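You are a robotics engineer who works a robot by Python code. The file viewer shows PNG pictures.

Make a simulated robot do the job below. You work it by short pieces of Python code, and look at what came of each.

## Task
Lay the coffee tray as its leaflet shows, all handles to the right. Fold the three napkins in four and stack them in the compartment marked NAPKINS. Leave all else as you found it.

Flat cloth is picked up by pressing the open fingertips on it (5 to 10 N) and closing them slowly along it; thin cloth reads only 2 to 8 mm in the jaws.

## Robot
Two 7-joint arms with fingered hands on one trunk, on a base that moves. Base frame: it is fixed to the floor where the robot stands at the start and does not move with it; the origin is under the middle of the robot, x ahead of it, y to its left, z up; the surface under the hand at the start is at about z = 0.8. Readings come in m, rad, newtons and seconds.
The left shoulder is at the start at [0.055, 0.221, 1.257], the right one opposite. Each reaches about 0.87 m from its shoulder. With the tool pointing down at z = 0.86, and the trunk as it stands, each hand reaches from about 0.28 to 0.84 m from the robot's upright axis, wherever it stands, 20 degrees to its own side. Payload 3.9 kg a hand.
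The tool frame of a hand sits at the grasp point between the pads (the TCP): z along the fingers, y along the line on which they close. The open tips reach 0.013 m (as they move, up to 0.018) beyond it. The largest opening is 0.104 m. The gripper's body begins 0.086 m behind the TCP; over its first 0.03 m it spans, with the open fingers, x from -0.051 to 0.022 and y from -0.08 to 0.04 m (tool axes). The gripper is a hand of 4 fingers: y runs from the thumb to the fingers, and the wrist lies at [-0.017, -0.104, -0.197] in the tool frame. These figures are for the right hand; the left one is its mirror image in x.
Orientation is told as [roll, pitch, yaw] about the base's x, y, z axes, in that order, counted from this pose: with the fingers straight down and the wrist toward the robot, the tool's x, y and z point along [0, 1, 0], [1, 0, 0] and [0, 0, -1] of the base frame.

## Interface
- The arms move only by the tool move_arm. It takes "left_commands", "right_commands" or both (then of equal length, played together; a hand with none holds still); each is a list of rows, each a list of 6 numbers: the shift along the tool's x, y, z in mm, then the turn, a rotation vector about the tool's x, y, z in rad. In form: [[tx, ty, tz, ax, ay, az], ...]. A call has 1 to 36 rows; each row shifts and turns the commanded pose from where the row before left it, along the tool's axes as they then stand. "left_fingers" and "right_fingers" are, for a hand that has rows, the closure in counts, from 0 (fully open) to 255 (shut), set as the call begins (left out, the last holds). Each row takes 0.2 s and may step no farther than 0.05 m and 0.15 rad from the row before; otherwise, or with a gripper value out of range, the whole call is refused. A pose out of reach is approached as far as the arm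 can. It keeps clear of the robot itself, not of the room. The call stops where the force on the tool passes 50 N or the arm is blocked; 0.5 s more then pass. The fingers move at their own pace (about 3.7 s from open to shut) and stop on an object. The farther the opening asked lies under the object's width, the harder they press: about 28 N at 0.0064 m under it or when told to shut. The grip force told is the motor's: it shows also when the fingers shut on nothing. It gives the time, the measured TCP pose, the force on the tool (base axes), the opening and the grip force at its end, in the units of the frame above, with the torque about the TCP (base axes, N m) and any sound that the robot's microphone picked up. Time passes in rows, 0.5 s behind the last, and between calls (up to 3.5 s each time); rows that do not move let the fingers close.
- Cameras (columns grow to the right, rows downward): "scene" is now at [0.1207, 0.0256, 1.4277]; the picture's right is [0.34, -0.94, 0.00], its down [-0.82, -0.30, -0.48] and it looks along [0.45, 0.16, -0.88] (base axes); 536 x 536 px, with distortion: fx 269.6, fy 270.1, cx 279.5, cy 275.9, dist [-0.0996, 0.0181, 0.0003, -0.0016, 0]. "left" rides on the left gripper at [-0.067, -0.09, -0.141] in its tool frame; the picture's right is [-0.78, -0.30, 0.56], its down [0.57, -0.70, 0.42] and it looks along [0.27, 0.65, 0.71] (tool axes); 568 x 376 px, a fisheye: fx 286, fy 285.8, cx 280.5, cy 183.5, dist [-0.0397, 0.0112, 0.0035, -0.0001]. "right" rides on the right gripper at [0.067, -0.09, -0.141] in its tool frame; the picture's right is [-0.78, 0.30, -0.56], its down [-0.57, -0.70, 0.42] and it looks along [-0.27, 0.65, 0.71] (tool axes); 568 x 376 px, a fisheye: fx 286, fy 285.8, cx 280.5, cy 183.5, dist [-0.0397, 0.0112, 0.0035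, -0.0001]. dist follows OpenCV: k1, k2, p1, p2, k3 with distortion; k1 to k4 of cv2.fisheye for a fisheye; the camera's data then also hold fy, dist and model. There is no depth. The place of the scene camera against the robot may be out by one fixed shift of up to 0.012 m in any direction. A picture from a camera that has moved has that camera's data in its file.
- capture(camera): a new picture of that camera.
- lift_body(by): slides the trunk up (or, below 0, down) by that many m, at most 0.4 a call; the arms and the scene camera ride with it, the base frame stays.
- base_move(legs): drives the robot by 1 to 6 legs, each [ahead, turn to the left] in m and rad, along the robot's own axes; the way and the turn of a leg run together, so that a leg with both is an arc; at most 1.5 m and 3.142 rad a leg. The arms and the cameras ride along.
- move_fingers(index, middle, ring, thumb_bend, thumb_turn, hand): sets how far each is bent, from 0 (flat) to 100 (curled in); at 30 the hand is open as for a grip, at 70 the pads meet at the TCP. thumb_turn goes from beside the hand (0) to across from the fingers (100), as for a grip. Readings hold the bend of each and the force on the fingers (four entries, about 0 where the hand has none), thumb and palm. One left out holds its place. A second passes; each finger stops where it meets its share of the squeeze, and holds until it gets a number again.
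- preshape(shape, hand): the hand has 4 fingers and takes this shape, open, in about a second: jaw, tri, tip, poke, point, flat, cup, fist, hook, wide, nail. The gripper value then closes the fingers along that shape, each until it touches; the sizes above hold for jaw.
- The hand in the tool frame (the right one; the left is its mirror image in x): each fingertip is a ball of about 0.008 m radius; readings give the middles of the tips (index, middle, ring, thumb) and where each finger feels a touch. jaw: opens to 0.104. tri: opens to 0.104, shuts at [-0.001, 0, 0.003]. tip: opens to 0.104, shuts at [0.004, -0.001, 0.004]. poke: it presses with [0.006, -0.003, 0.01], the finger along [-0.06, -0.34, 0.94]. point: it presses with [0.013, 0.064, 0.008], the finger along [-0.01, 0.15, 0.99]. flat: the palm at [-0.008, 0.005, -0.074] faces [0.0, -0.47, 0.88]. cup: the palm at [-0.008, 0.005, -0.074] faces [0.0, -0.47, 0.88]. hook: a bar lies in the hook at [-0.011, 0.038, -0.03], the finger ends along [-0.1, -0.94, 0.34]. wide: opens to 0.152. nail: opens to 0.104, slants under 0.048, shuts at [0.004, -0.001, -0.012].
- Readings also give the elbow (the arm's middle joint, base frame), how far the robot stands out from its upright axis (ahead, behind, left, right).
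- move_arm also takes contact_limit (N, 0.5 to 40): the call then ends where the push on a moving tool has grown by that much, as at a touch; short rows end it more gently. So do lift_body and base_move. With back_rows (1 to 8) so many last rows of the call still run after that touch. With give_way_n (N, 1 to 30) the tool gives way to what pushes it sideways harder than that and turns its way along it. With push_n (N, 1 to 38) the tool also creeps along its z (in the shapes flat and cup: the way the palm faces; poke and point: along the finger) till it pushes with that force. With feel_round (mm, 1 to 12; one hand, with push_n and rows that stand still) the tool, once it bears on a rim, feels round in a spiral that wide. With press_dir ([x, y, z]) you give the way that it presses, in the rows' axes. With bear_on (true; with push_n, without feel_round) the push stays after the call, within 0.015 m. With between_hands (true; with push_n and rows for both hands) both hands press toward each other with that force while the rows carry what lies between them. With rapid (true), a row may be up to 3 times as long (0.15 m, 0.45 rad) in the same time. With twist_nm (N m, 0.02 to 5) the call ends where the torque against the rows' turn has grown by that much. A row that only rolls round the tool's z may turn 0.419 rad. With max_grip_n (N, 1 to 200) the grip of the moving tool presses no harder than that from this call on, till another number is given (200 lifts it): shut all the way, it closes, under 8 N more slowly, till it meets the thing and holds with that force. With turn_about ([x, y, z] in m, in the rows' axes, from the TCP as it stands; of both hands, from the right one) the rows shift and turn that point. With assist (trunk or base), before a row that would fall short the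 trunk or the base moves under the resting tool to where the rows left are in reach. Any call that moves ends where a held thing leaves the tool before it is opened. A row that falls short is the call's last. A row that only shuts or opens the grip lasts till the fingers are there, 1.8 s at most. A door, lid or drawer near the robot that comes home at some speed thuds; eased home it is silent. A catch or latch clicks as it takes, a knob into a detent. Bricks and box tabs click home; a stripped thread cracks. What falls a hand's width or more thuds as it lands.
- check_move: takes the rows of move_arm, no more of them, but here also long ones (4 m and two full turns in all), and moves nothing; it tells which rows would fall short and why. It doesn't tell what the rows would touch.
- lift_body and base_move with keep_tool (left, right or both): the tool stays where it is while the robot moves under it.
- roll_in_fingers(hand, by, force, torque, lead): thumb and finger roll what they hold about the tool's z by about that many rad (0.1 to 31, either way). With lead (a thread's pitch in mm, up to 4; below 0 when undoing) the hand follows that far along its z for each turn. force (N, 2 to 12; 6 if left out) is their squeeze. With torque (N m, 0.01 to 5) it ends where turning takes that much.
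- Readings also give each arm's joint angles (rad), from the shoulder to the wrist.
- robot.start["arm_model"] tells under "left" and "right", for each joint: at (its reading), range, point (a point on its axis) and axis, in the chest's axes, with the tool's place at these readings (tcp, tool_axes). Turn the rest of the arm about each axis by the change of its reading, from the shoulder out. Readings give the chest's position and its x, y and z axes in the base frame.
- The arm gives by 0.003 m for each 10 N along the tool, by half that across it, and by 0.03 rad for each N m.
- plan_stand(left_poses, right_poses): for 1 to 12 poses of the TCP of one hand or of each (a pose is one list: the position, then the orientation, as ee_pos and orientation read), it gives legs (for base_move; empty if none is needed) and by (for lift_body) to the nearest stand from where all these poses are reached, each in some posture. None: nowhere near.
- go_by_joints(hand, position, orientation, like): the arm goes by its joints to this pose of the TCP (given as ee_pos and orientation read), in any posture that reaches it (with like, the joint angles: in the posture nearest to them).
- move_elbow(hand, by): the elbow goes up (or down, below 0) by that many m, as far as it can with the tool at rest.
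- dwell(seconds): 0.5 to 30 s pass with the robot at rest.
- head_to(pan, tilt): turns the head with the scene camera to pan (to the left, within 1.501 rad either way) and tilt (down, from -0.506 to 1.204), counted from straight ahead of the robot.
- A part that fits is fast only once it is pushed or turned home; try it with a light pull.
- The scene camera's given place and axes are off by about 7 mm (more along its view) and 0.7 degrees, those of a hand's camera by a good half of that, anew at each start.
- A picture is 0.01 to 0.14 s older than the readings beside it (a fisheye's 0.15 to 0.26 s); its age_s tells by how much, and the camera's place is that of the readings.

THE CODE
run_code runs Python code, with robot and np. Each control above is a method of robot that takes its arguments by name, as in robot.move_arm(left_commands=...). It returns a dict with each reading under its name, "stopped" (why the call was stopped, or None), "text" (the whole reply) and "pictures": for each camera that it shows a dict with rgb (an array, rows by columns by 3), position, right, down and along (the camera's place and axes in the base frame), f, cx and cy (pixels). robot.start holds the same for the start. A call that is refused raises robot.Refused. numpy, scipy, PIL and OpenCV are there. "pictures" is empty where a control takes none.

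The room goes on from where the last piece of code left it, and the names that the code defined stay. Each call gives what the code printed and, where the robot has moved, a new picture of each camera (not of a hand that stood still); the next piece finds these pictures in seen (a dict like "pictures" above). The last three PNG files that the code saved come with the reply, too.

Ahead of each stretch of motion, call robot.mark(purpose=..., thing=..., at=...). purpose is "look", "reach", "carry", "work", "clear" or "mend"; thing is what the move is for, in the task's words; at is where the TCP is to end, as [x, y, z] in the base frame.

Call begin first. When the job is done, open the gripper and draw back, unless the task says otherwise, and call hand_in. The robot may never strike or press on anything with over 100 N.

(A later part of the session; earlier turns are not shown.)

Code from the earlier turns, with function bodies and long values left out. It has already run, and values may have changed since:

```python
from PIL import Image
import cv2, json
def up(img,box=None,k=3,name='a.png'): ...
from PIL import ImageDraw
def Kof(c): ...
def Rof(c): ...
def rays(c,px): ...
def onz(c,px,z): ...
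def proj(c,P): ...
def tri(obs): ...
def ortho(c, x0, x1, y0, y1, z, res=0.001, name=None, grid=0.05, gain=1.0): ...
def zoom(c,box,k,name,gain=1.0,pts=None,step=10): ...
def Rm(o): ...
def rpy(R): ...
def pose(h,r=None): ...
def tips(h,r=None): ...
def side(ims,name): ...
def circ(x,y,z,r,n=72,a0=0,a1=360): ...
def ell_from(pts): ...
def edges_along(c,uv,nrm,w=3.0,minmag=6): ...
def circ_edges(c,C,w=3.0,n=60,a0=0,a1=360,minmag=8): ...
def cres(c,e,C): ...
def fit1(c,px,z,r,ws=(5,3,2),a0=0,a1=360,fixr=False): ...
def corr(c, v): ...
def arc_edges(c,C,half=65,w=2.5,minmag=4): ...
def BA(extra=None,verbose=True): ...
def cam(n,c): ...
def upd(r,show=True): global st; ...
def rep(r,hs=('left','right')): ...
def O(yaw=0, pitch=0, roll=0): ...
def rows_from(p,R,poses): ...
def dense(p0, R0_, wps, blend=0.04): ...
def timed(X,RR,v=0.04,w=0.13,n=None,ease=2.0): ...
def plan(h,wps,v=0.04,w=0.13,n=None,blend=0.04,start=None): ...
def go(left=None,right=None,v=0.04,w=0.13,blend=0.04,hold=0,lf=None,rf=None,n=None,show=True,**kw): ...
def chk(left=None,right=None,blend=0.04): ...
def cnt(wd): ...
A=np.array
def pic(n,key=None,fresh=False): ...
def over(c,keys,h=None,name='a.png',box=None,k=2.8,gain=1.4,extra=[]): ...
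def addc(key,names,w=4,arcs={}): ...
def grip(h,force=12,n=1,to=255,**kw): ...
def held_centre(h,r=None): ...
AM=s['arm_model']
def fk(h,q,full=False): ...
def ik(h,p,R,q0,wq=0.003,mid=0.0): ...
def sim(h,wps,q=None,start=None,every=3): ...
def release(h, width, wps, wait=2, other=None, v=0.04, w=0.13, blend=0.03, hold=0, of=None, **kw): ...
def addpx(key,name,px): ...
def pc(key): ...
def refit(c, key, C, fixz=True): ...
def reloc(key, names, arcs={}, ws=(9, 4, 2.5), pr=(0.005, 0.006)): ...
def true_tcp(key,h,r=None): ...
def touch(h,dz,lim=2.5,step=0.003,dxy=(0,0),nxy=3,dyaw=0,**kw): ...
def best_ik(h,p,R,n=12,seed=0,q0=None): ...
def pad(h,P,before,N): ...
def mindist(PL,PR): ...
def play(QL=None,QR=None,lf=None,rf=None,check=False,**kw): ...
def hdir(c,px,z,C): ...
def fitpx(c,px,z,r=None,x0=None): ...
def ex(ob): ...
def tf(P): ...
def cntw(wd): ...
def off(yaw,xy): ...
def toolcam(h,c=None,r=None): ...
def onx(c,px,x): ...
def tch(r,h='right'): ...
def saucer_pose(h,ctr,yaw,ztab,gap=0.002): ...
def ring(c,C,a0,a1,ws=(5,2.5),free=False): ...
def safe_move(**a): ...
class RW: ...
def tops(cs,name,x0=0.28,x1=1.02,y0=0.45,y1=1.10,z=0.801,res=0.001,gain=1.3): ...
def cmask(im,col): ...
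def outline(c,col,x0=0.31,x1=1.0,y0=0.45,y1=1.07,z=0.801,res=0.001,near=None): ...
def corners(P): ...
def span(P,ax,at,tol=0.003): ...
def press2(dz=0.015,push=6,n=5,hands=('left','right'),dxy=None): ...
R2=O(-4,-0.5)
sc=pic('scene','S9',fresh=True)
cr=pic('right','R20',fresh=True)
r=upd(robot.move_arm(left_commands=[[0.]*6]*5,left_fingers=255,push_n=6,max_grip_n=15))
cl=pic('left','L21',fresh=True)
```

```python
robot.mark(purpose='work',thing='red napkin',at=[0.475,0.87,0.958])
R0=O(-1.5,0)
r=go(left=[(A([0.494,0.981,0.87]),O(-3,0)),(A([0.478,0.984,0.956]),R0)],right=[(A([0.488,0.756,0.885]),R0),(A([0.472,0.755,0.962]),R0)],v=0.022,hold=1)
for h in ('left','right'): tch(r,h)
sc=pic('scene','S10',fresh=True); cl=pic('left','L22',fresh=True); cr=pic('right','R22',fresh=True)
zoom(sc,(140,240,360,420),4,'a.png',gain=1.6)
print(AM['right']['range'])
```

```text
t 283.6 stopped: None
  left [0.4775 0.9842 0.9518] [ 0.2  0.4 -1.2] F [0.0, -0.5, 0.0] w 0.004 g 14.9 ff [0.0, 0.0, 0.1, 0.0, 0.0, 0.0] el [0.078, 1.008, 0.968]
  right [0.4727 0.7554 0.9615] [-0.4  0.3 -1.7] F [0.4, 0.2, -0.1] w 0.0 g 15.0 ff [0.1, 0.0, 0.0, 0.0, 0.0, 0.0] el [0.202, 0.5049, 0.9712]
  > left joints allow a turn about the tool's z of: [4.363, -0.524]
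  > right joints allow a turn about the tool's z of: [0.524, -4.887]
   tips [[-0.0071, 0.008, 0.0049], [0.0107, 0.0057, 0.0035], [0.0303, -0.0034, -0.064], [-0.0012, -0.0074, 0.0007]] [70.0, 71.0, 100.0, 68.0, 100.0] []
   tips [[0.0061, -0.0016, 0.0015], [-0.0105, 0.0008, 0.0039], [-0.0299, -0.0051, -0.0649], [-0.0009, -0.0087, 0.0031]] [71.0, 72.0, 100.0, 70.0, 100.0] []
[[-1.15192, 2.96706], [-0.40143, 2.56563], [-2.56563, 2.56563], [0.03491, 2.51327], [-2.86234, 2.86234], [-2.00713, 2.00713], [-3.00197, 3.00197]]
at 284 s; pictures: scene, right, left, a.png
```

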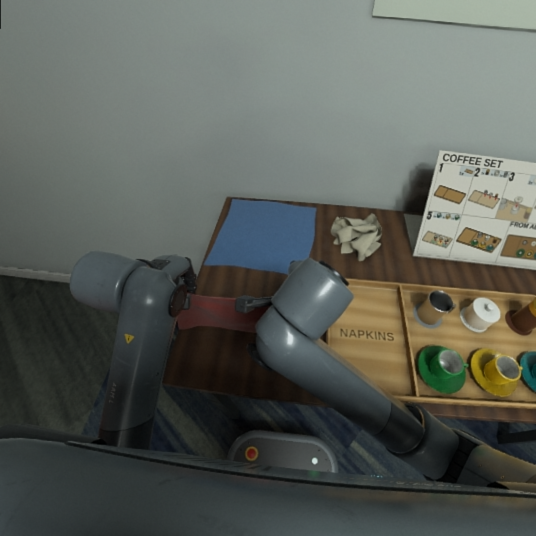

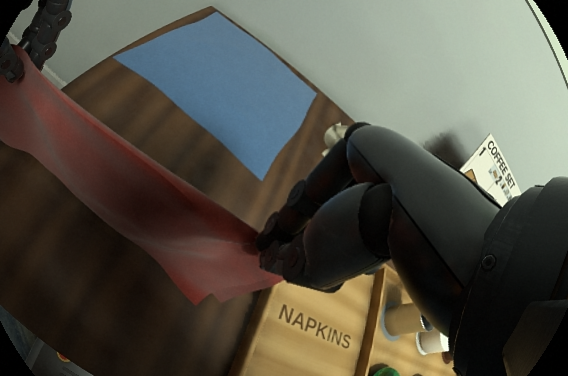

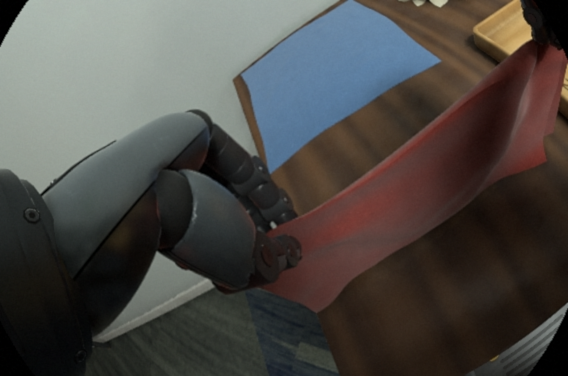

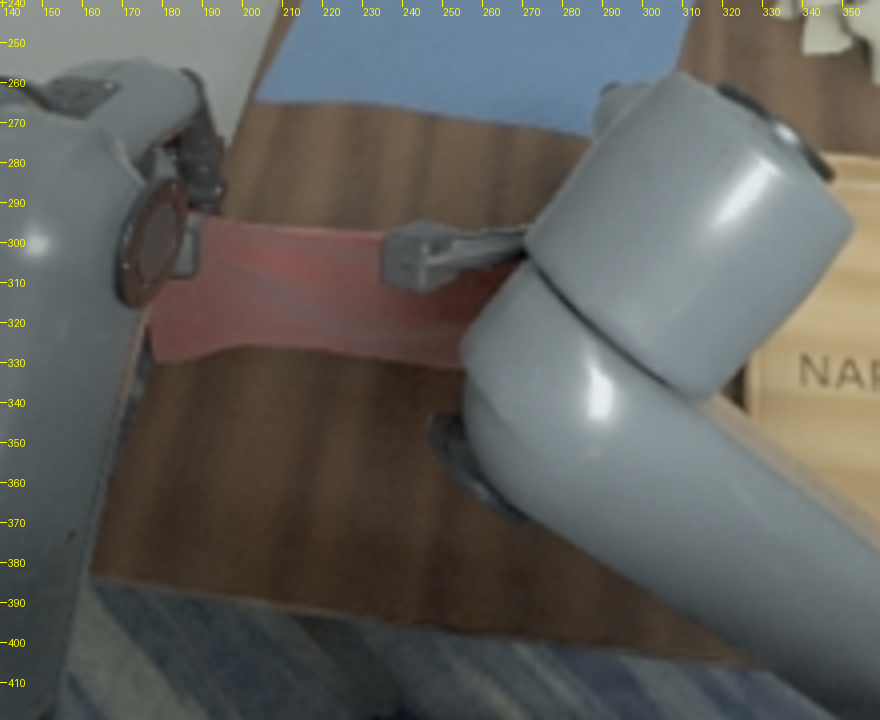

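```python
side([zoom(cr,(150,220,300,320),4,None,gain=1.6),zoom(cl,(460,90,568,200),4,None,gain=1.6)],'c.png')
print(tri([(cr,(195,304)),(cl,(545,162))])); print(tri([(cr,(221,303)),(cl,(545,162))]))
print(tri([(cl,(318,312)),(sc,(178,329.5))]))
def laypath(p0,d,L,zend,yaw,tilt0,tilt1,drop=0.012,n=6):
    # from hanging at p0, drag along the unit vector d by L while sinking to zend
    w=[]
    for f in np.linspace(0,1,n+1)[1:]:
        s=f*L; g=f**0.92
        w.append((A([p0[0]+d[0]*s,p0[1]+d[1]*s,p0[2]+(zend-p0[2])*g]),O(yaw,tilt0+(tilt1-tilt0)*f)))
    return w
d=A([np.cos(-0.026),np.sin(-0.026)])
wl=laypath(A([0.478,0.984,0.953]),d,0.135,0.83,-1.5,0,25); wr=laypath(A([0.472,0.755,0.961]),d,0.14,0.83,-1.5,0,25)
sim('left',wl,every=1); sim('right',wr,every=1)
```

```text
(array([0.4474, 0.7426, 0.7962]), [0.9051552112302657, 0.9340233887132058])
(array([0.4737, 0.6864, 0.7102]), [5.58060581459758, 5.95446620450658])
(array([0.4685, 1.0508, 0.7899]), [1.325557595111223, 0.6083459807412087])
0 [0.484 0.984 0.946] [ 0.  1. -1.] [-0.28  0.13 -0.25  2.48 -0.06 -1.57  0.2 ] 0.0001 [0.09 1.02 0.97]
1 [0.503 0.983 0.927] [ 0.  5. -1.] [-0.2   0.17 -0.23  2.37  0.   -1.59  0.24] 0.0 [0.11 1.03 0.97]
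2 [0.53  0.983 0.902] [-0. 10. -2.] [-0.08  0.23 -0.22  2.21  0.08 -1.62  0.29] 0.0 [0.15 1.05 0.97]
3 [0.557 0.982 0.877] [ 0. 15. -1.] [ 0.04  0.29 -0.24  2.04  0.18 -1.62  0.35] 0.0 [0.19 1.06 0.97]
4 [0.585 0.981 0.854] [-0. 20. -2.] [ 0.17  0.35 -0.27  1.85  0.28 -1.62  0.39] 0.0 [0.22 1.07 0.99]
5 [0.606 0.981 0.836] [-0. 24. -2.] [ 0.27  0.39 -0.32  1.7   0.37 -1.59  0.42] 0.0 [0.26 1.08 1.  ]
6 [0.613 0.98  0.83 ] [-0. 25. -2.] [ 0.31  0.44 -0.37  1.65  0.44 -1.57  0.46] 0.0 [0.27 1.09 1.01]
0 [0.479 0.755 0.955] [-0.  1. -2.] [ 0.14  0.16 -0.93  2.2  -0.32 -1.79  0.88] 0.0001 [0.19 0.52 0.97]
1 [0.498 0.754 0.933] [ 0.  5. -1.] [ 0.16  0.14 -0.87  2.11 -0.24 -1.75  0.85] 0.0 [0.2  0.52 0.97]
2 [0.526 0.754 0.907] [ 0. 10. -2.] [ 0.24  0.14 -0.8   1.98 -0.1  -1.72  0.86] 0.0 [0.22 0.52 0.97]
3 [0.554 0.753 0.881] [ 0. 15. -1.] [ 0.35  0.16 -0.76  1.82  0.06 -1.69  0.88] 0.0 [0.25 0.52 0.99]
4 [0.583 0.752 0.855] [-0. 20. -2.] [ 0.47  0.18 -0.76  1.64  0.23 -1.63  0.9 ] 0.0 [0.29 0.52 1.  ]
5 [0.605 0.752 0.836] [-0. 24. -2.] [ 0.58  0.2  -0.79  1.48  0.37 -1.58  0.91] 0.0 [0.32 0.52 1.02]
6 [0.612 0.751 0.83 ] [-0. 25. -2.] [ 0.64  0.23 -0.84  1.43  0.46 -1.54  0.94] 0.0 [0.33 0.51 1.03]
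at 284 s; pictures: c.png
```

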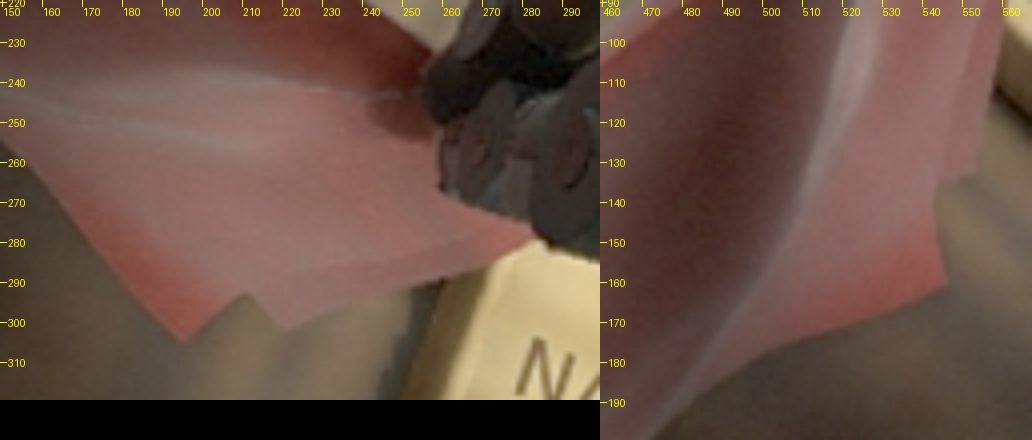

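```python
print(tri([(cr,(221,302)),(cl,(552,133))]))
def face(c,x,y0,y1,z0,z1,res=0.0007,gain=1.6):
    ys=np.arange(y1,y0,-res); zs=np.arange(z1,z0,-res); Z,Y=np.meshgrid(zs,ys,indexing='ij')
    uv=proj(c,np.c_[np.full(Z.size,x),Y.ravel(),Z.ravel()]).reshape(Z.shape+(2,)).astype(np.float32)
    im=cv2.remap(c['rgb'],uv[...,0],uv[...,1],cv2.INTER_CUBIC); im=np.clip(255*(im/255.)**(1/gain),0,255).astype(np.uint8)
    I=Image.fromarray(im); D=ImageDraw.Draw(I,'RGBA')
    for z in np.arange(np.ceil(z0/.02)*.02,z1,.02): r_=(z1-z)/res; D.line([(0,r_),(I.width,r_)],fill=(255,255,255,50)); D.text((2,r_-11),'%.2f'%z,fill=(255,255,0,255))
    for y in np.arange(np.ceil(y0/.05)*.05,y1,.05): c_=(y1-y)/res; D.line([(c_,0),(c_,I.height)],fill=(255,255,255,50)); D.text((c_+2,2),'%.2f'%y,fill=(255,255,0,255))
    return I
side([face(k,0.472,0.68,1.07,0.76,1.0,0.0008) for k in (sc,cl,cr)],'a.png')
for k in (sc,cl,cr): print(k['position'] if 'position' in k else k.keys())
```

```text
(array([0.4579, 0.7245, 0.822 ]), [1.1557146188588923, 1.1843961372403464])
[0.2091 0.7686 1.424 ]
[0.3922 0.9227 1.0878]
[0.3881 0.8256 1.105 ]
at 284 s; pictures: a.png
```

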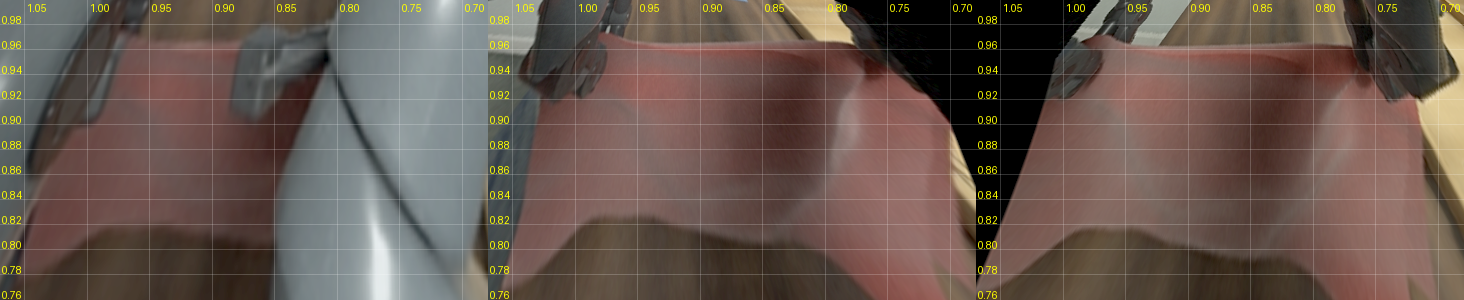

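```python
wl=laypath(A([0.478,0.984,0.953]),d,0.128,0.828,-1.5,0,25); wr=laypath(A([0.472,0.755,0.961]),d,0.142,0.824,-1.5,0,25)
robot.mark(purpose='work',thing='red napkin',at=[0.61,0.866,0.826])
r=go(left=wl,right=wr,v=0.016)
for h in ('left','right'): tch(r,h)
sc=pic('scene','S11',fresh=True); cl=pic('left','L23',fresh=True); cr=pic('right','R23',fresh=True)
tops([sc,cl,cr],'a.png',x0=0.36,x1=0.72,y0=0.68,y1=1.08,res=0.0008,gain=1.6,z=0.803)
```

```text
t 287.3 stopped: None
  left [0.6068 0.9796 0.8284] [-0.2 25.  -1.6] F [-0.1, -1.0, -0.2] w 0.004 g 14.6 ff [0.1, 0.0, 0.1, 0.1, 0.1, 0.0] el [0.2551, 1.0372, 0.986]
  right [0.6153 0.752  0.8247] [ 0.  24.8 -1.4] F [-0.1, 0.0, 0.5] w 0.0 g 15.2 ff [0.0, 0.0, 0.1, 0.0, 0.0, 0.1] el [0.3288, 0.517, 1.0331]
  > left joints allow a turn about the tool's z of: [1.745, -0.698]
  > right joints allow a turn about the tool's z of: [1.047, -1.571]
   tips [[-0.0071, 0.008, 0.0049], [0.0107, 0.0057, 0.0035], [0.0303, -0.0034, -0.064], [-0.0012, -0.0074, 0.0007]] [70.0, 71.0, 100.0, 68.0, 100.0] []
   tips [[0.0061, -0.0016, 0.0015], [-0.0105, 0.0008, 0.0039], [-0.0299, -0.0051, -0.0649], [-0.0022, -0.0089, 0.0036]] [71.0, 72.0, 100.0, 70.0, 100.0] []
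at 287 s; pictures: scene, right, left, a.png
```

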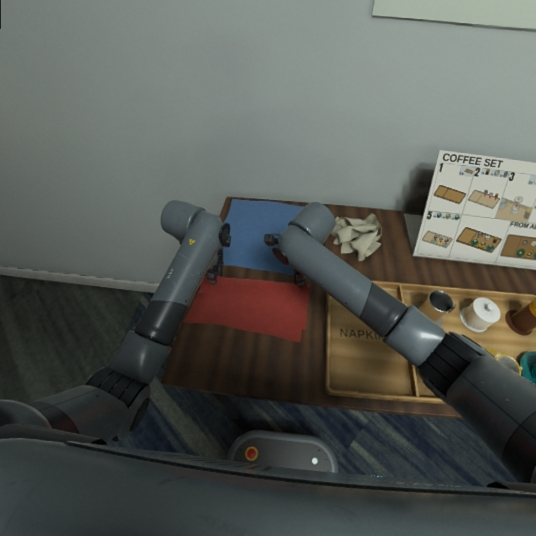

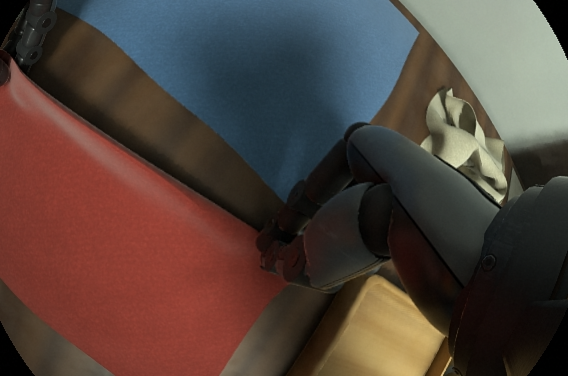

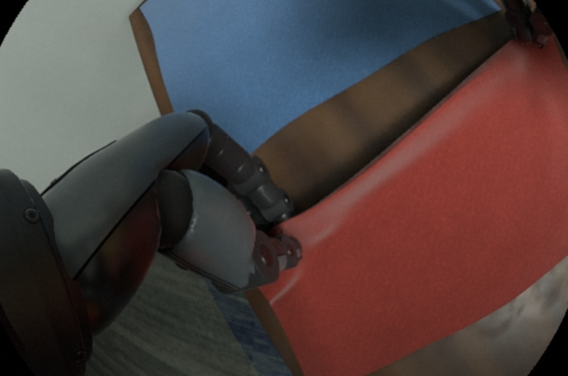

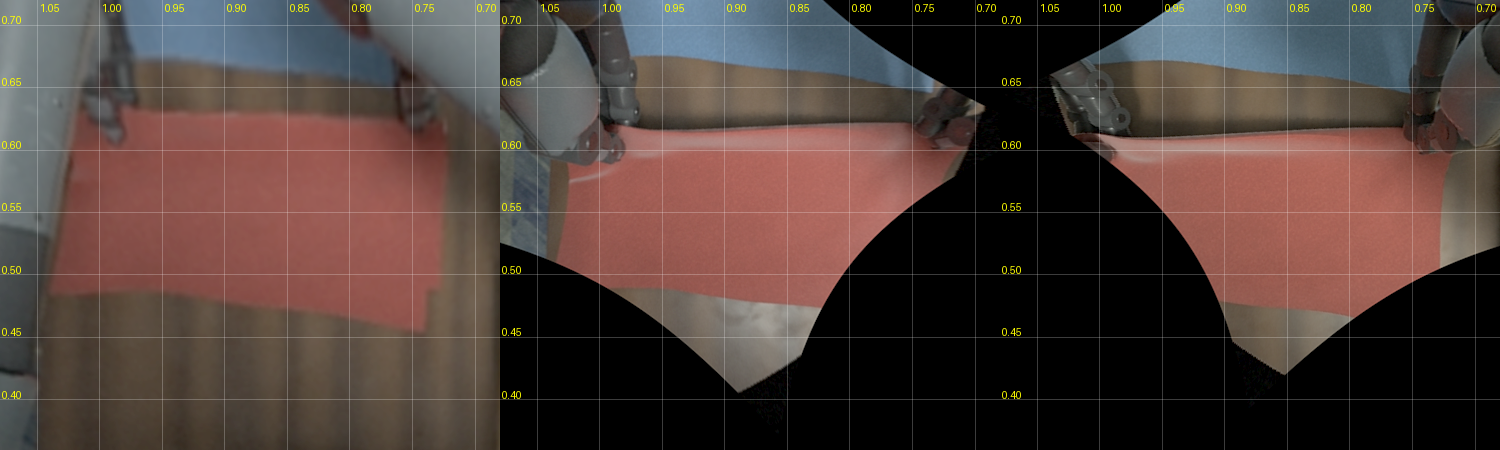

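```python
robot.mark(purpose='mend',thing='red napkin',at=[0.562,0.76,0.815])
p,R=pose('right')
w=[(p+[0.004,0,0.004],O(-1.5,22)),(p+[0.016,0,0.012],O(-1.5,16)),(p+[0.012,0.002,0.034],O(-1.5,10)),(A([0.575,0.758,0.852]),O(-1.5,7)),(A([0.562,0.76,0.832]),O(-1.5,6))]
P=[(p+[0.001*i,0,0.001*i],R) for i in (1,2,3)]
P+=plan('right',w,v=0.016,blend=0.012,start=P[-1])
print(len(P))
r=play(QR=P,rf=cnt(0.028)); tch(r,'right')
sc=pic('scene','S12',fresh=True); cl=pic('left','L24',fresh=True); cr=pic('right','R24',fresh=True)
tops([sc,cl,cr],'a.png',x0=0.36,x1=0.72,y0=0.68,y1=1.08,res=0.0008,gain=1.6,z=0.803)
```

```text
13
t 290.4 stopped: None
  left [0.6065 0.9798 0.8283] [-0.2 24.9 -1.6] F [-0.1, -0.1, 0.0] w 0.004 g 14.8 ff [0.1, 0.0, 0.0, 0.0, 0.0, 0.1] el [0.2541, 1.037, 0.9858]
  right [0.5616 0.7592 0.8311] [-0.1  6.3 -1.6] F [0.2, -0.8, 0.3] w 0.0282 g 0.0 ff [0.1, 0.1, 0.1, 0.0, 0.0, 0.0] el [0.2651, 0.4729, 0.999]
  > right joints allow a turn about the tool's z of: [1.047, -3.84]
   tips [[0.0091, 0.0218, 0.0044], [-0.0113, 0.0222, 0.0039], [-0.0297, -0.007, -0.0539], [-0.0003, -0.0231, 0.0031]] [60.0, 59.0, 95.0, 60.0, 100.0] []
at 290 s; pictures: scene, right, a.png
```

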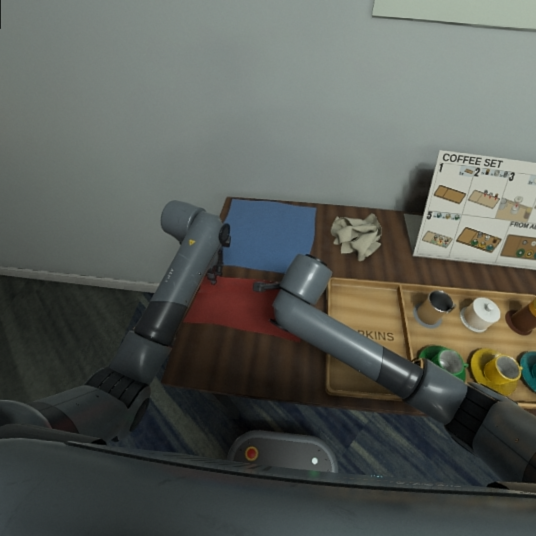

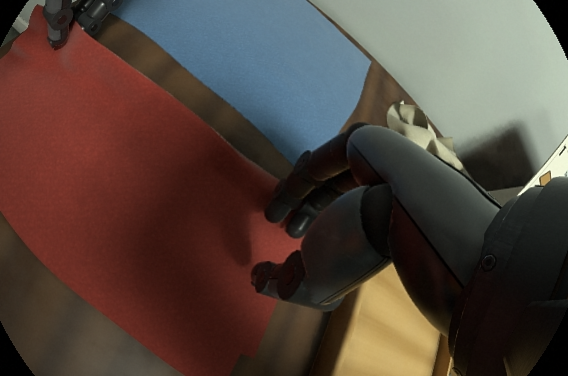

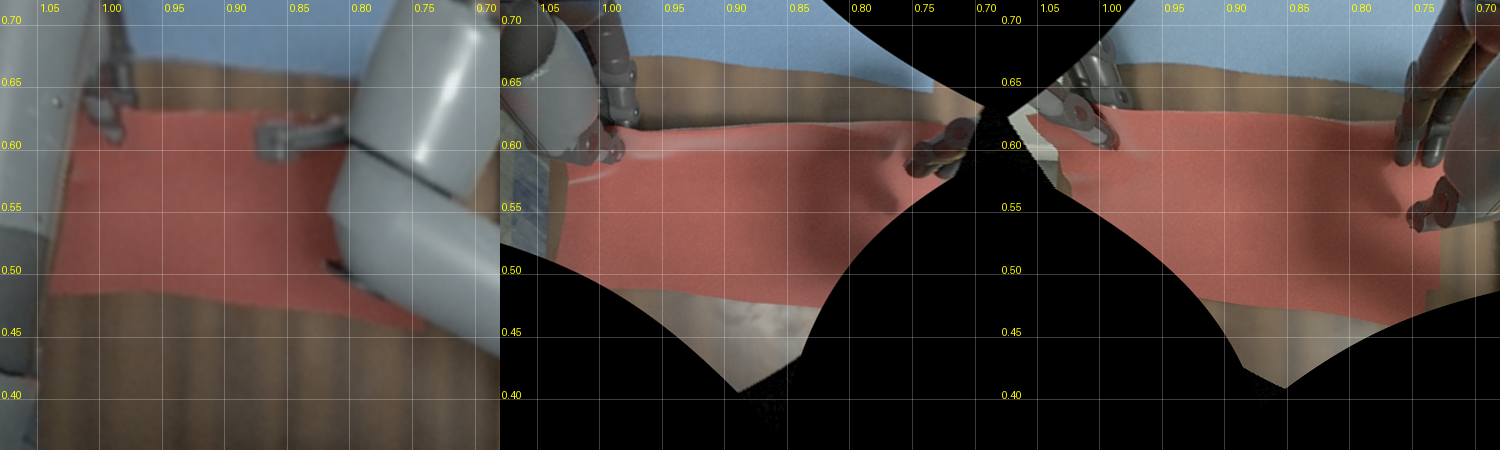

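```python
r=touch('right',0.022,lim=1.5,step=0.003,dxy=(-0.004,0))
p,R=pose('right')
P=[(p+A([0.004,-0.0008,0])*i,R) for i in range(1,5)]
r=play(QR=P,push_n=2.5); tch(r,'right')
sc=pic('scene','S13',fresh=True); cl=pic('left','L25',fresh=True); cr=pic('right','R25',fresh=True)
tops([sc,cl,cr],'a.png',x0=0.36,x1=0.72,y0=0.68,y1=1.08,res=0.0008,gain=1.6,z=0.803)
```

```text
t 292.4 stopped: stopped in row 8 (right hand): the force on the tool changed by as much as was asked; the commanded pose now lies on the row's line, as far along as the tool got
  left [0.6063 0.9798 0.8283] [-0.2 24.9 -1.6] F [-0.2, -0.2, -0.1] w 0.004 g 14.6 ff [0.0, 0.0, 0.1, 0.0, 0.0, 0.1] el [0.2541, 1.037, 0.9858]
  right [0.5579 0.7597 0.8165] [-0.1  6.2 -1.6] F [-0.2, -0.7, 1.5] w 0.0283 g 0.0 ff [0.1, 0.1, 0.1, 0.0, 0.1, 0.0] el [0.2599, 0.4741, 0.9969]
  > right joints allow a turn about the tool's z of: [1.047, -3.84]
  > stopped in row 8 (right hand): the force on the tool changed by as much as was asked; the commanded pose now lies on the row's line, as far along as the tool got
t 293.7 stopped: None
  left [0.6061 0.98   0.8285] [-0.2 24.9 -1.6] F [-0.3, -0.1, -0.1] w 0.004 g 14.5 ff [0.1, 0.1, 0.0, 0.1, 0.0, 0.1] el [0.2541, 1.037, 0.9858]
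  right [0.573  0.7571 0.8161] [ 0.   6.1 -1.6] F [-1.0, -0.1, 3.2] w 0.0286 g 0.0 ff [0.1, 0.1, 0.1, 0.0, 0.1, 0.1] el [0.2671, 0.476, 0.9999]
  > right joints allow a turn about the tool's z of: [1.047, -2.967]
   tips [[0.0093, 0.0206, 0.0037], [-0.0113, 0.0222, 0.0039], [-0.0297, -0.007, -0.0539], [-0.0003, -0.0231, 0.0031]] [60.0, 59.0, 95.0, 59.0, 100.0] []
at 294 s; pictures: scene, right, a.png
```

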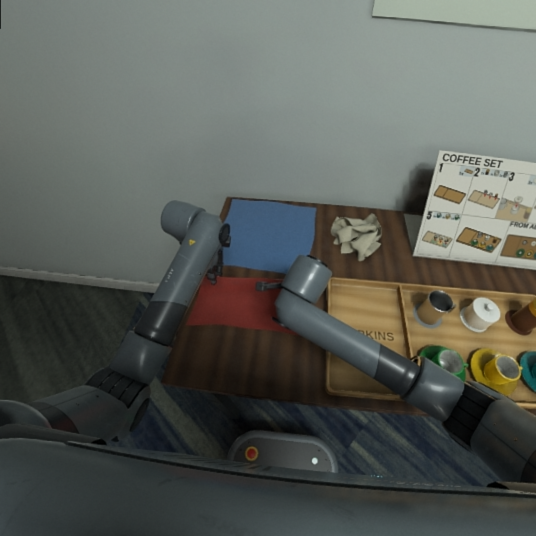

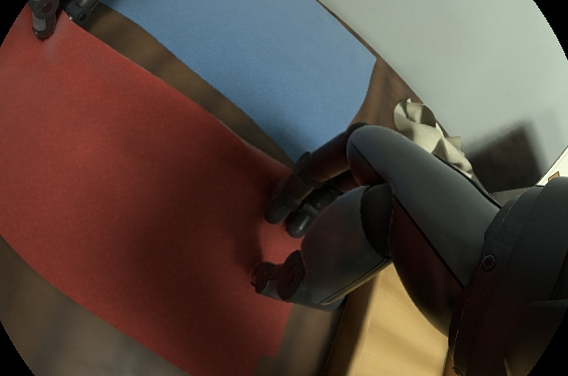

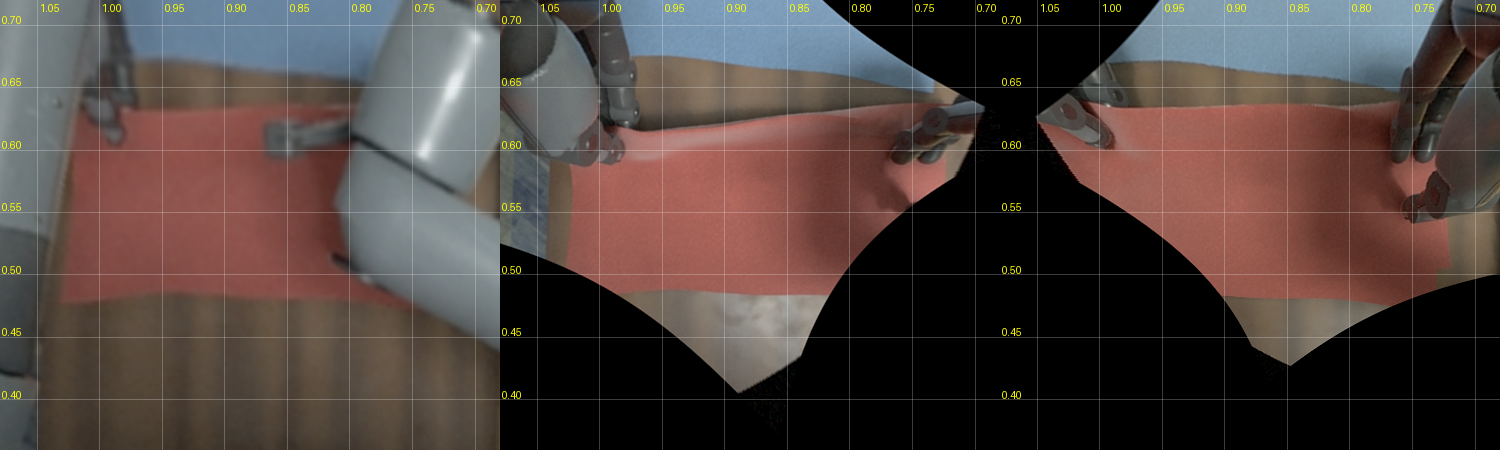

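```python
ortho(cr,0.45,0.67,0.68,0.84,0.802,0.00025,'a.png',grid=0.01,gain=1.8)
zoom(cr,(200,250,340,376),6,'c.png',gain=1.8)
```

```text
at 294 s; pictures: a.png, c.png
```

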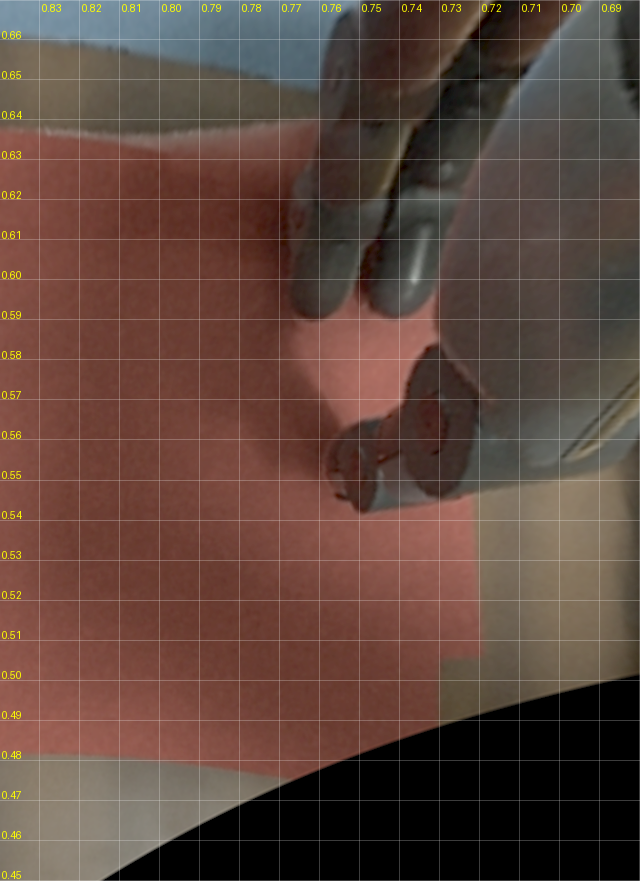

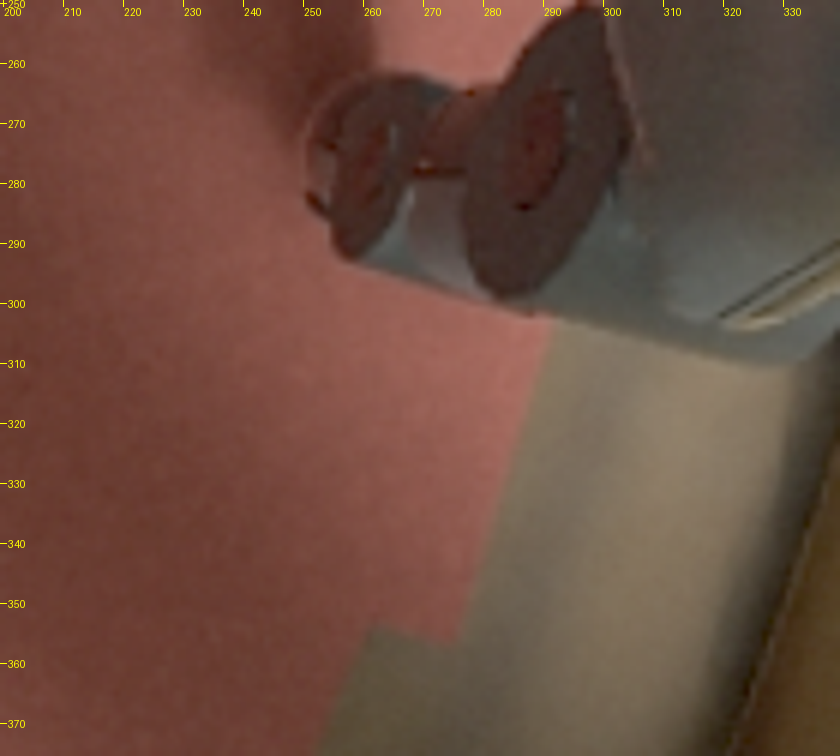

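```python
p,R=pose('right'); R3=O(6,-1.0)
w=[(p+[0,0,0.008],O(-1.5,5)),(A([0.562,0.7285,0.824]),R3)]
r=go(right=w,n=8,rf=cnt(0.072),blend=0.006); tch(r,'right')
cr=pic('right','R26',fresh=True)
p,R=pose('right'); T=p+A(r['right_fingertips'])@R.T; print(T.round(4))
ortho(cr,0.45,0.67,0.68,0.84,0.802,0.00025,'a.png',grid=0.01,gain=1.8)
zoom(cr,(190,250,340,376),6,'c.png',gain=1.8,pts=proj(cr,np.vstack([T[3],[T[3,0]-0.005,T[3,1],0.802]])))
```

```text
t 295.5 stopped: None
  left [0.6065 0.98   0.8283] [-0.2 24.9 -1.6] F [-0.3, -0.3, 0.0] w 0.004 g 15.5 ff [0.0, 0.1, 0.0, 0.0, 0.0, 0.0] el [0.2541, 1.037, 0.9858]
  right [0.5628 0.7285 0.8231] [ 0.1 -0.9  5.9] F [0.2, -0.4, -0.1] w 0.0705 g 0.1 ff [0.0, 0.0, 0.1, 0.1, 0.0, 0.1] el [0.2392, 0.4302, 1.0032]
  > right joints allow a turn about the tool's z of: [1.222, -4.189]
   tips [[0.0108, 0.0436, 0.0034], [-0.0107, 0.0442, 0.0042], [-0.0297, -0.007, -0.0539], [-0.0012, -0.045, 0.0025]] [42.0, 42.0, 95.0, 43.0, 99.0] []
[[0.6051 0.7437 0.8204]
 [0.6079 0.7224 0.8196]
 [0.558  0.698  0.8768]
 [0.5182 0.7227 0.8199]]
at 296 s; pictures: scene, right, a.png, c.png
```

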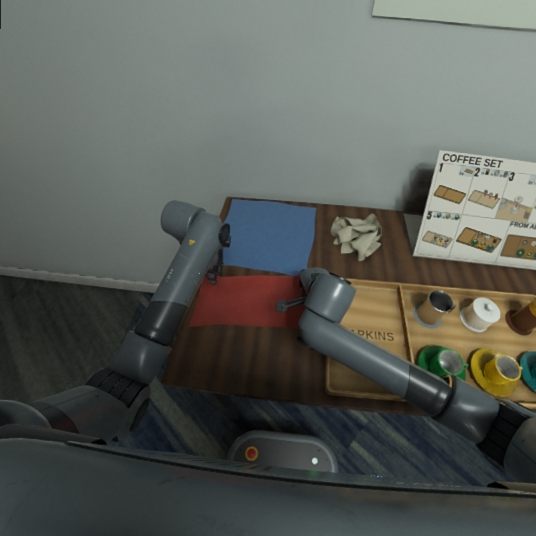

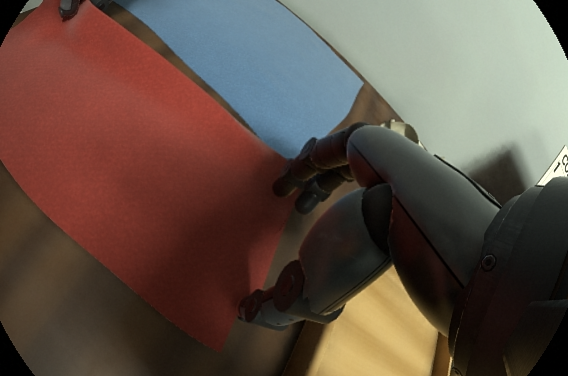

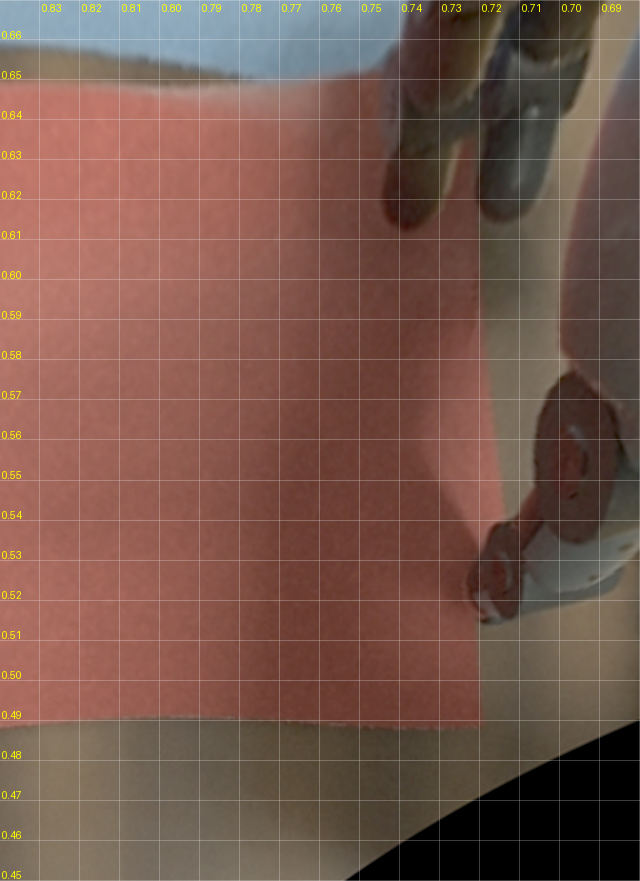

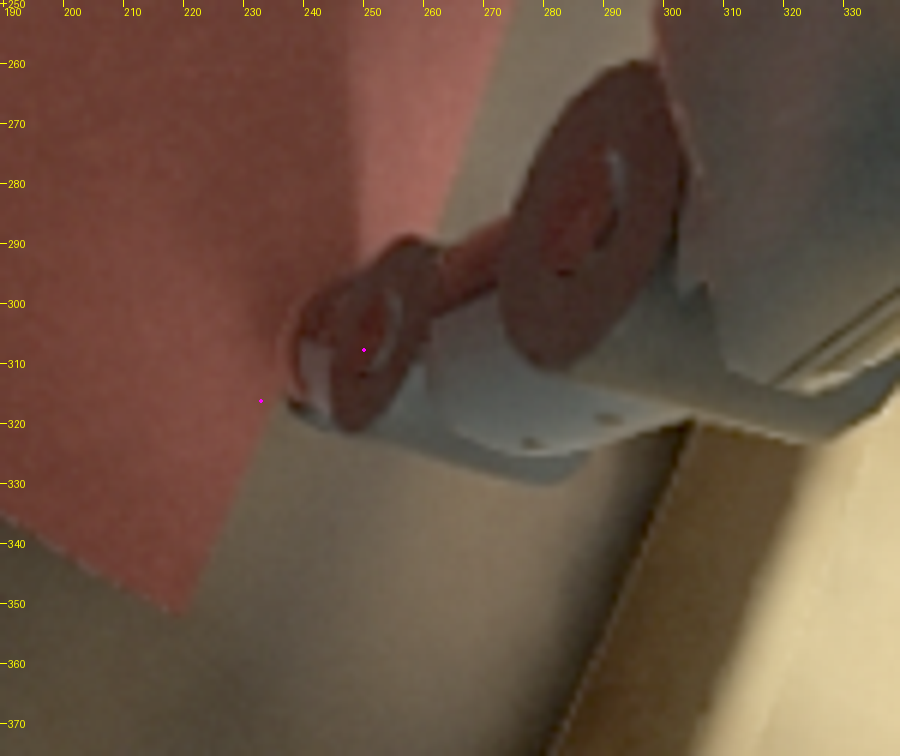

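```python
p,R=pose('right'); R3=O(8,-1.2,-2)
tgt=A([0.5795,0.7195,0.818])
a=rows_from(p,R,[(A([0.572,0.723,0.8225]),O(7,-1,-1)),(A([*tgt[:2],0.821]),R3),(tgt,R3)])+[[0.]*6]
r=upd(robot.move_arm(right_commands=a))
r=upd(robot.move_arm(right_commands=[[0.]*6]*5,push_n=6)); tch(r,'right'); print(r['right_ft_torque'],r['right_mean force'])
cr=pic('right','R27',fresh=True)
p,R=pose('right'); T=p+A(r['right_fingertips'])@R.T; print(T.round(4))
ortho(cr,0.45,0.67,0.68,0.84,0.802,0.00025,'a.png',grid=0.01,gain=1.8)
zoom(cr,(190,250,340,376),6,'c.png',gain=1.8)
```

```text
t 296.5 stopped: None
  left [0.6063 0.98   0.8284] [-0.2 24.9 -1.6] F [-0.2, -0.3, 0.0] w 0.004 g 14.6 ff [0.0, 0.0, 0.0, 0.0, 0.0, 0.1] el [0.2541, 1.037, 0.9858]
  right [0.5793 0.7184 0.8177] [-1.8 -1.3  8.3] F [0.0, -0.5, 0.1] w 0.0705 g 0.0 ff [0.0, 0.0, 0.0, 0.1, 0.0, 0.1] el [0.2481, 0.4268, 1.0078]
  > right joints allow a turn about the tool's z of: [1.396, -4.014]
t 298.0 stopped: None
  left [0.6059 0.9798 0.8286] [-0.1 24.9 -1.6] F [-0.3, -0.2, 0.1] w 0.004 g 14.1 ff [0.0, 0.1, 0.0, 0.0, 0.1, 0.0] el [0.2541, 1.037, 0.9858]
  right [0.5798 0.7188 0.8135] [-1.7 -1.1  8.4] F [0.4, -1.8, 7.2] w 0.074 g 0.0 ff [0.1, 0.0, 0.0, 0.0, 5.8, 0.1] el [0.2479, 0.4288, 1.0079]
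  > right joints allow a turn about the tool's z of: [1.396, -4.014]
   tips [[0.0112, 0.0442, 0.0044], [-0.0107, 0.0442, 0.0042], [-0.0297, -0.007, -0.0539], [-0.0012, -0.045, 0.0025]] [42.0, 42.0, 95.0, 41.0, 99.0] ['right_touch: [-, -, -, [0.0031, -0.0512, 0.0116]]']
[0.04, 0.28, 0.09] [0.19, -1.06, 4.02]
[[0.622  0.7362 0.8096]
 [0.6252 0.7146 0.8105]
 [0.576  0.6899 0.8681]
 [0.5355 0.711  0.8102]]
at 298 s; pictures: scene, right, a.png, c.png
```

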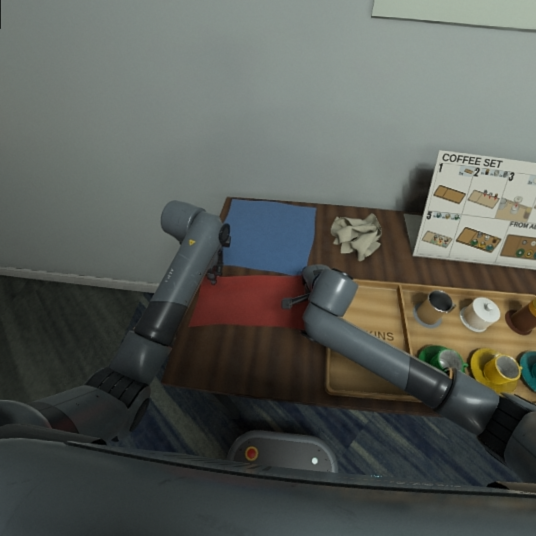

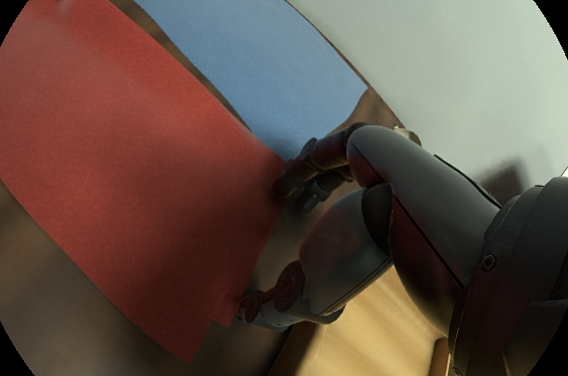

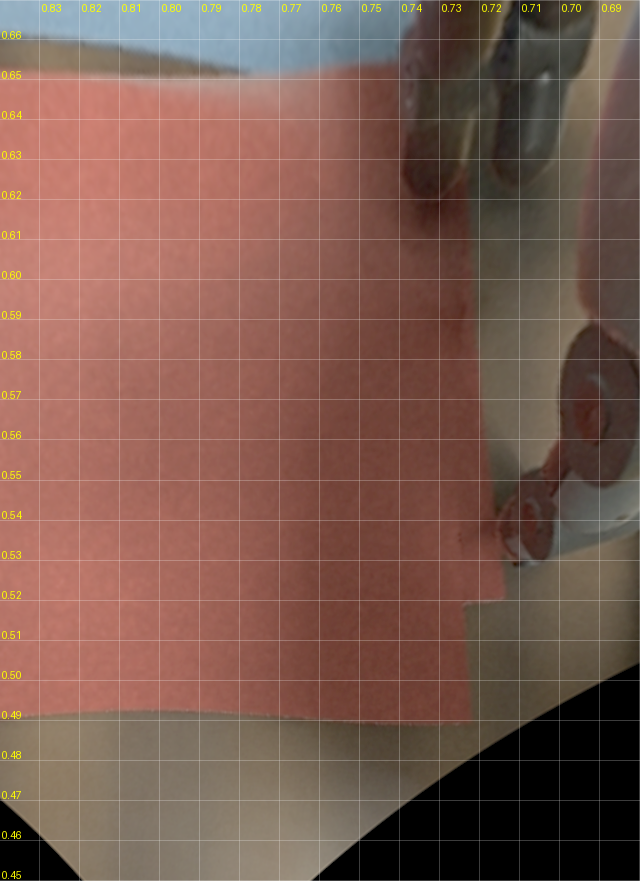

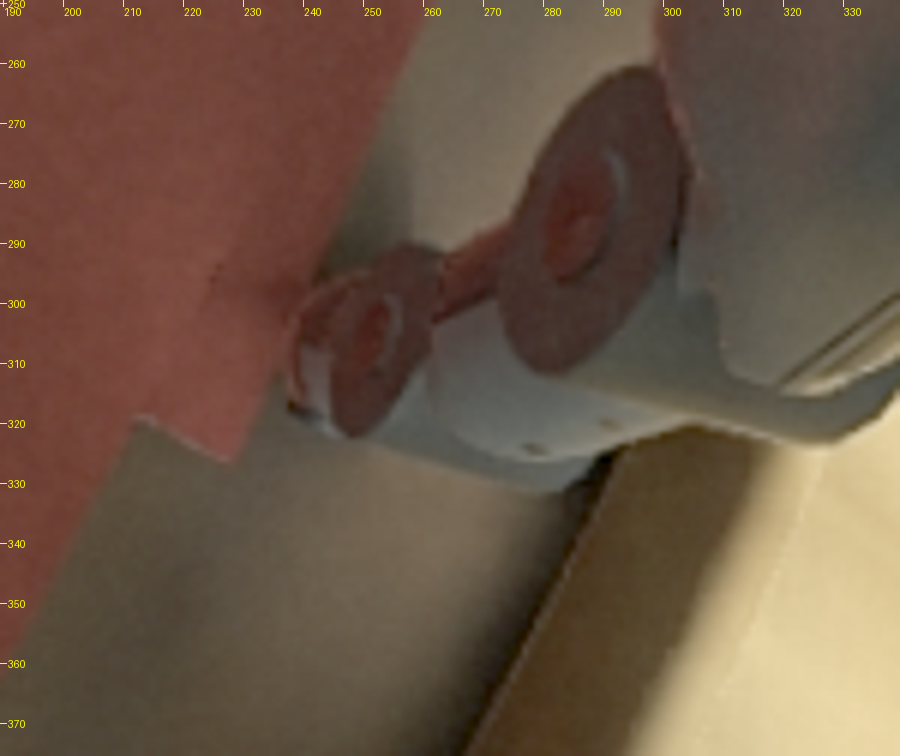

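```python
p,R=pose('right'); R3=O(7,0.1,-1.8)
a=rows_from(p,R,[(p+[0,0,0.005],R),(p+[0,0.0063,0.0055],R3),(p+[0,0.0063,0.003],R3)])
r=upd(robot.move_arm(right_commands=a),False)
r=upd(robot.move_arm(right_commands=[[0.]*6]*5,push_n=6)); tch(r,'right'); print(r['right_ft_torque'],r['right_mean force'])
cr=pic('right','R28',fresh=True)
p,R=pose('right'); T=p+A(r['right_fingertips'])@R.T; print(T.round(4))
ortho(cr,0.45,0.67,0.68,0.84,0.802,0.00025,'a.png',grid=0.01,gain=1.8)
zoom(cr,(190,250,340,376),6,'c.png',gain=1.8)
```

```text
t 300.5 stopped: None
  left [0.6061 0.9801 0.8285] [-0.2 24.9 -1.6] F [-0.3, -0.1, 0.2] w 0.004 g 15.0 ff [0.0, 0.1, 0.1, 0.0, 0.0, 0.0] el [0.2541, 1.037, 0.9858]
  right [0.5795 0.7255 0.8134] [-2.  -0.6  6.7] F [0.2, -1.0, 6.1] w 0.0731 g 0.0 ff [0.0, 0.1, 0.0, 0.1, 0.1, 0.1] el [0.2512, 0.4379, 1.0049]
  > right joints allow a turn about the tool's z of: [1.396, -4.014]
   tips [[0.0104, 0.044, 0.0042], [-0.0107, 0.0442, 0.0042], [-0.0297, -0.007, -0.0539], [0.0011, -0.0443, 0.0029]] [42.0, 42.0, 95.0, 42.0, 99.0] []
[0.15, 0.03, 0.1] [0.24, -1.08, 5.45]
[[0.622  0.7408 0.8093]
 [0.6247 0.7199 0.81  ]
 [0.5752 0.697  0.8682]
 [0.5354 0.7213 0.81  ]]
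at 301 s; pictures: scene, right, a.png, c.png
```

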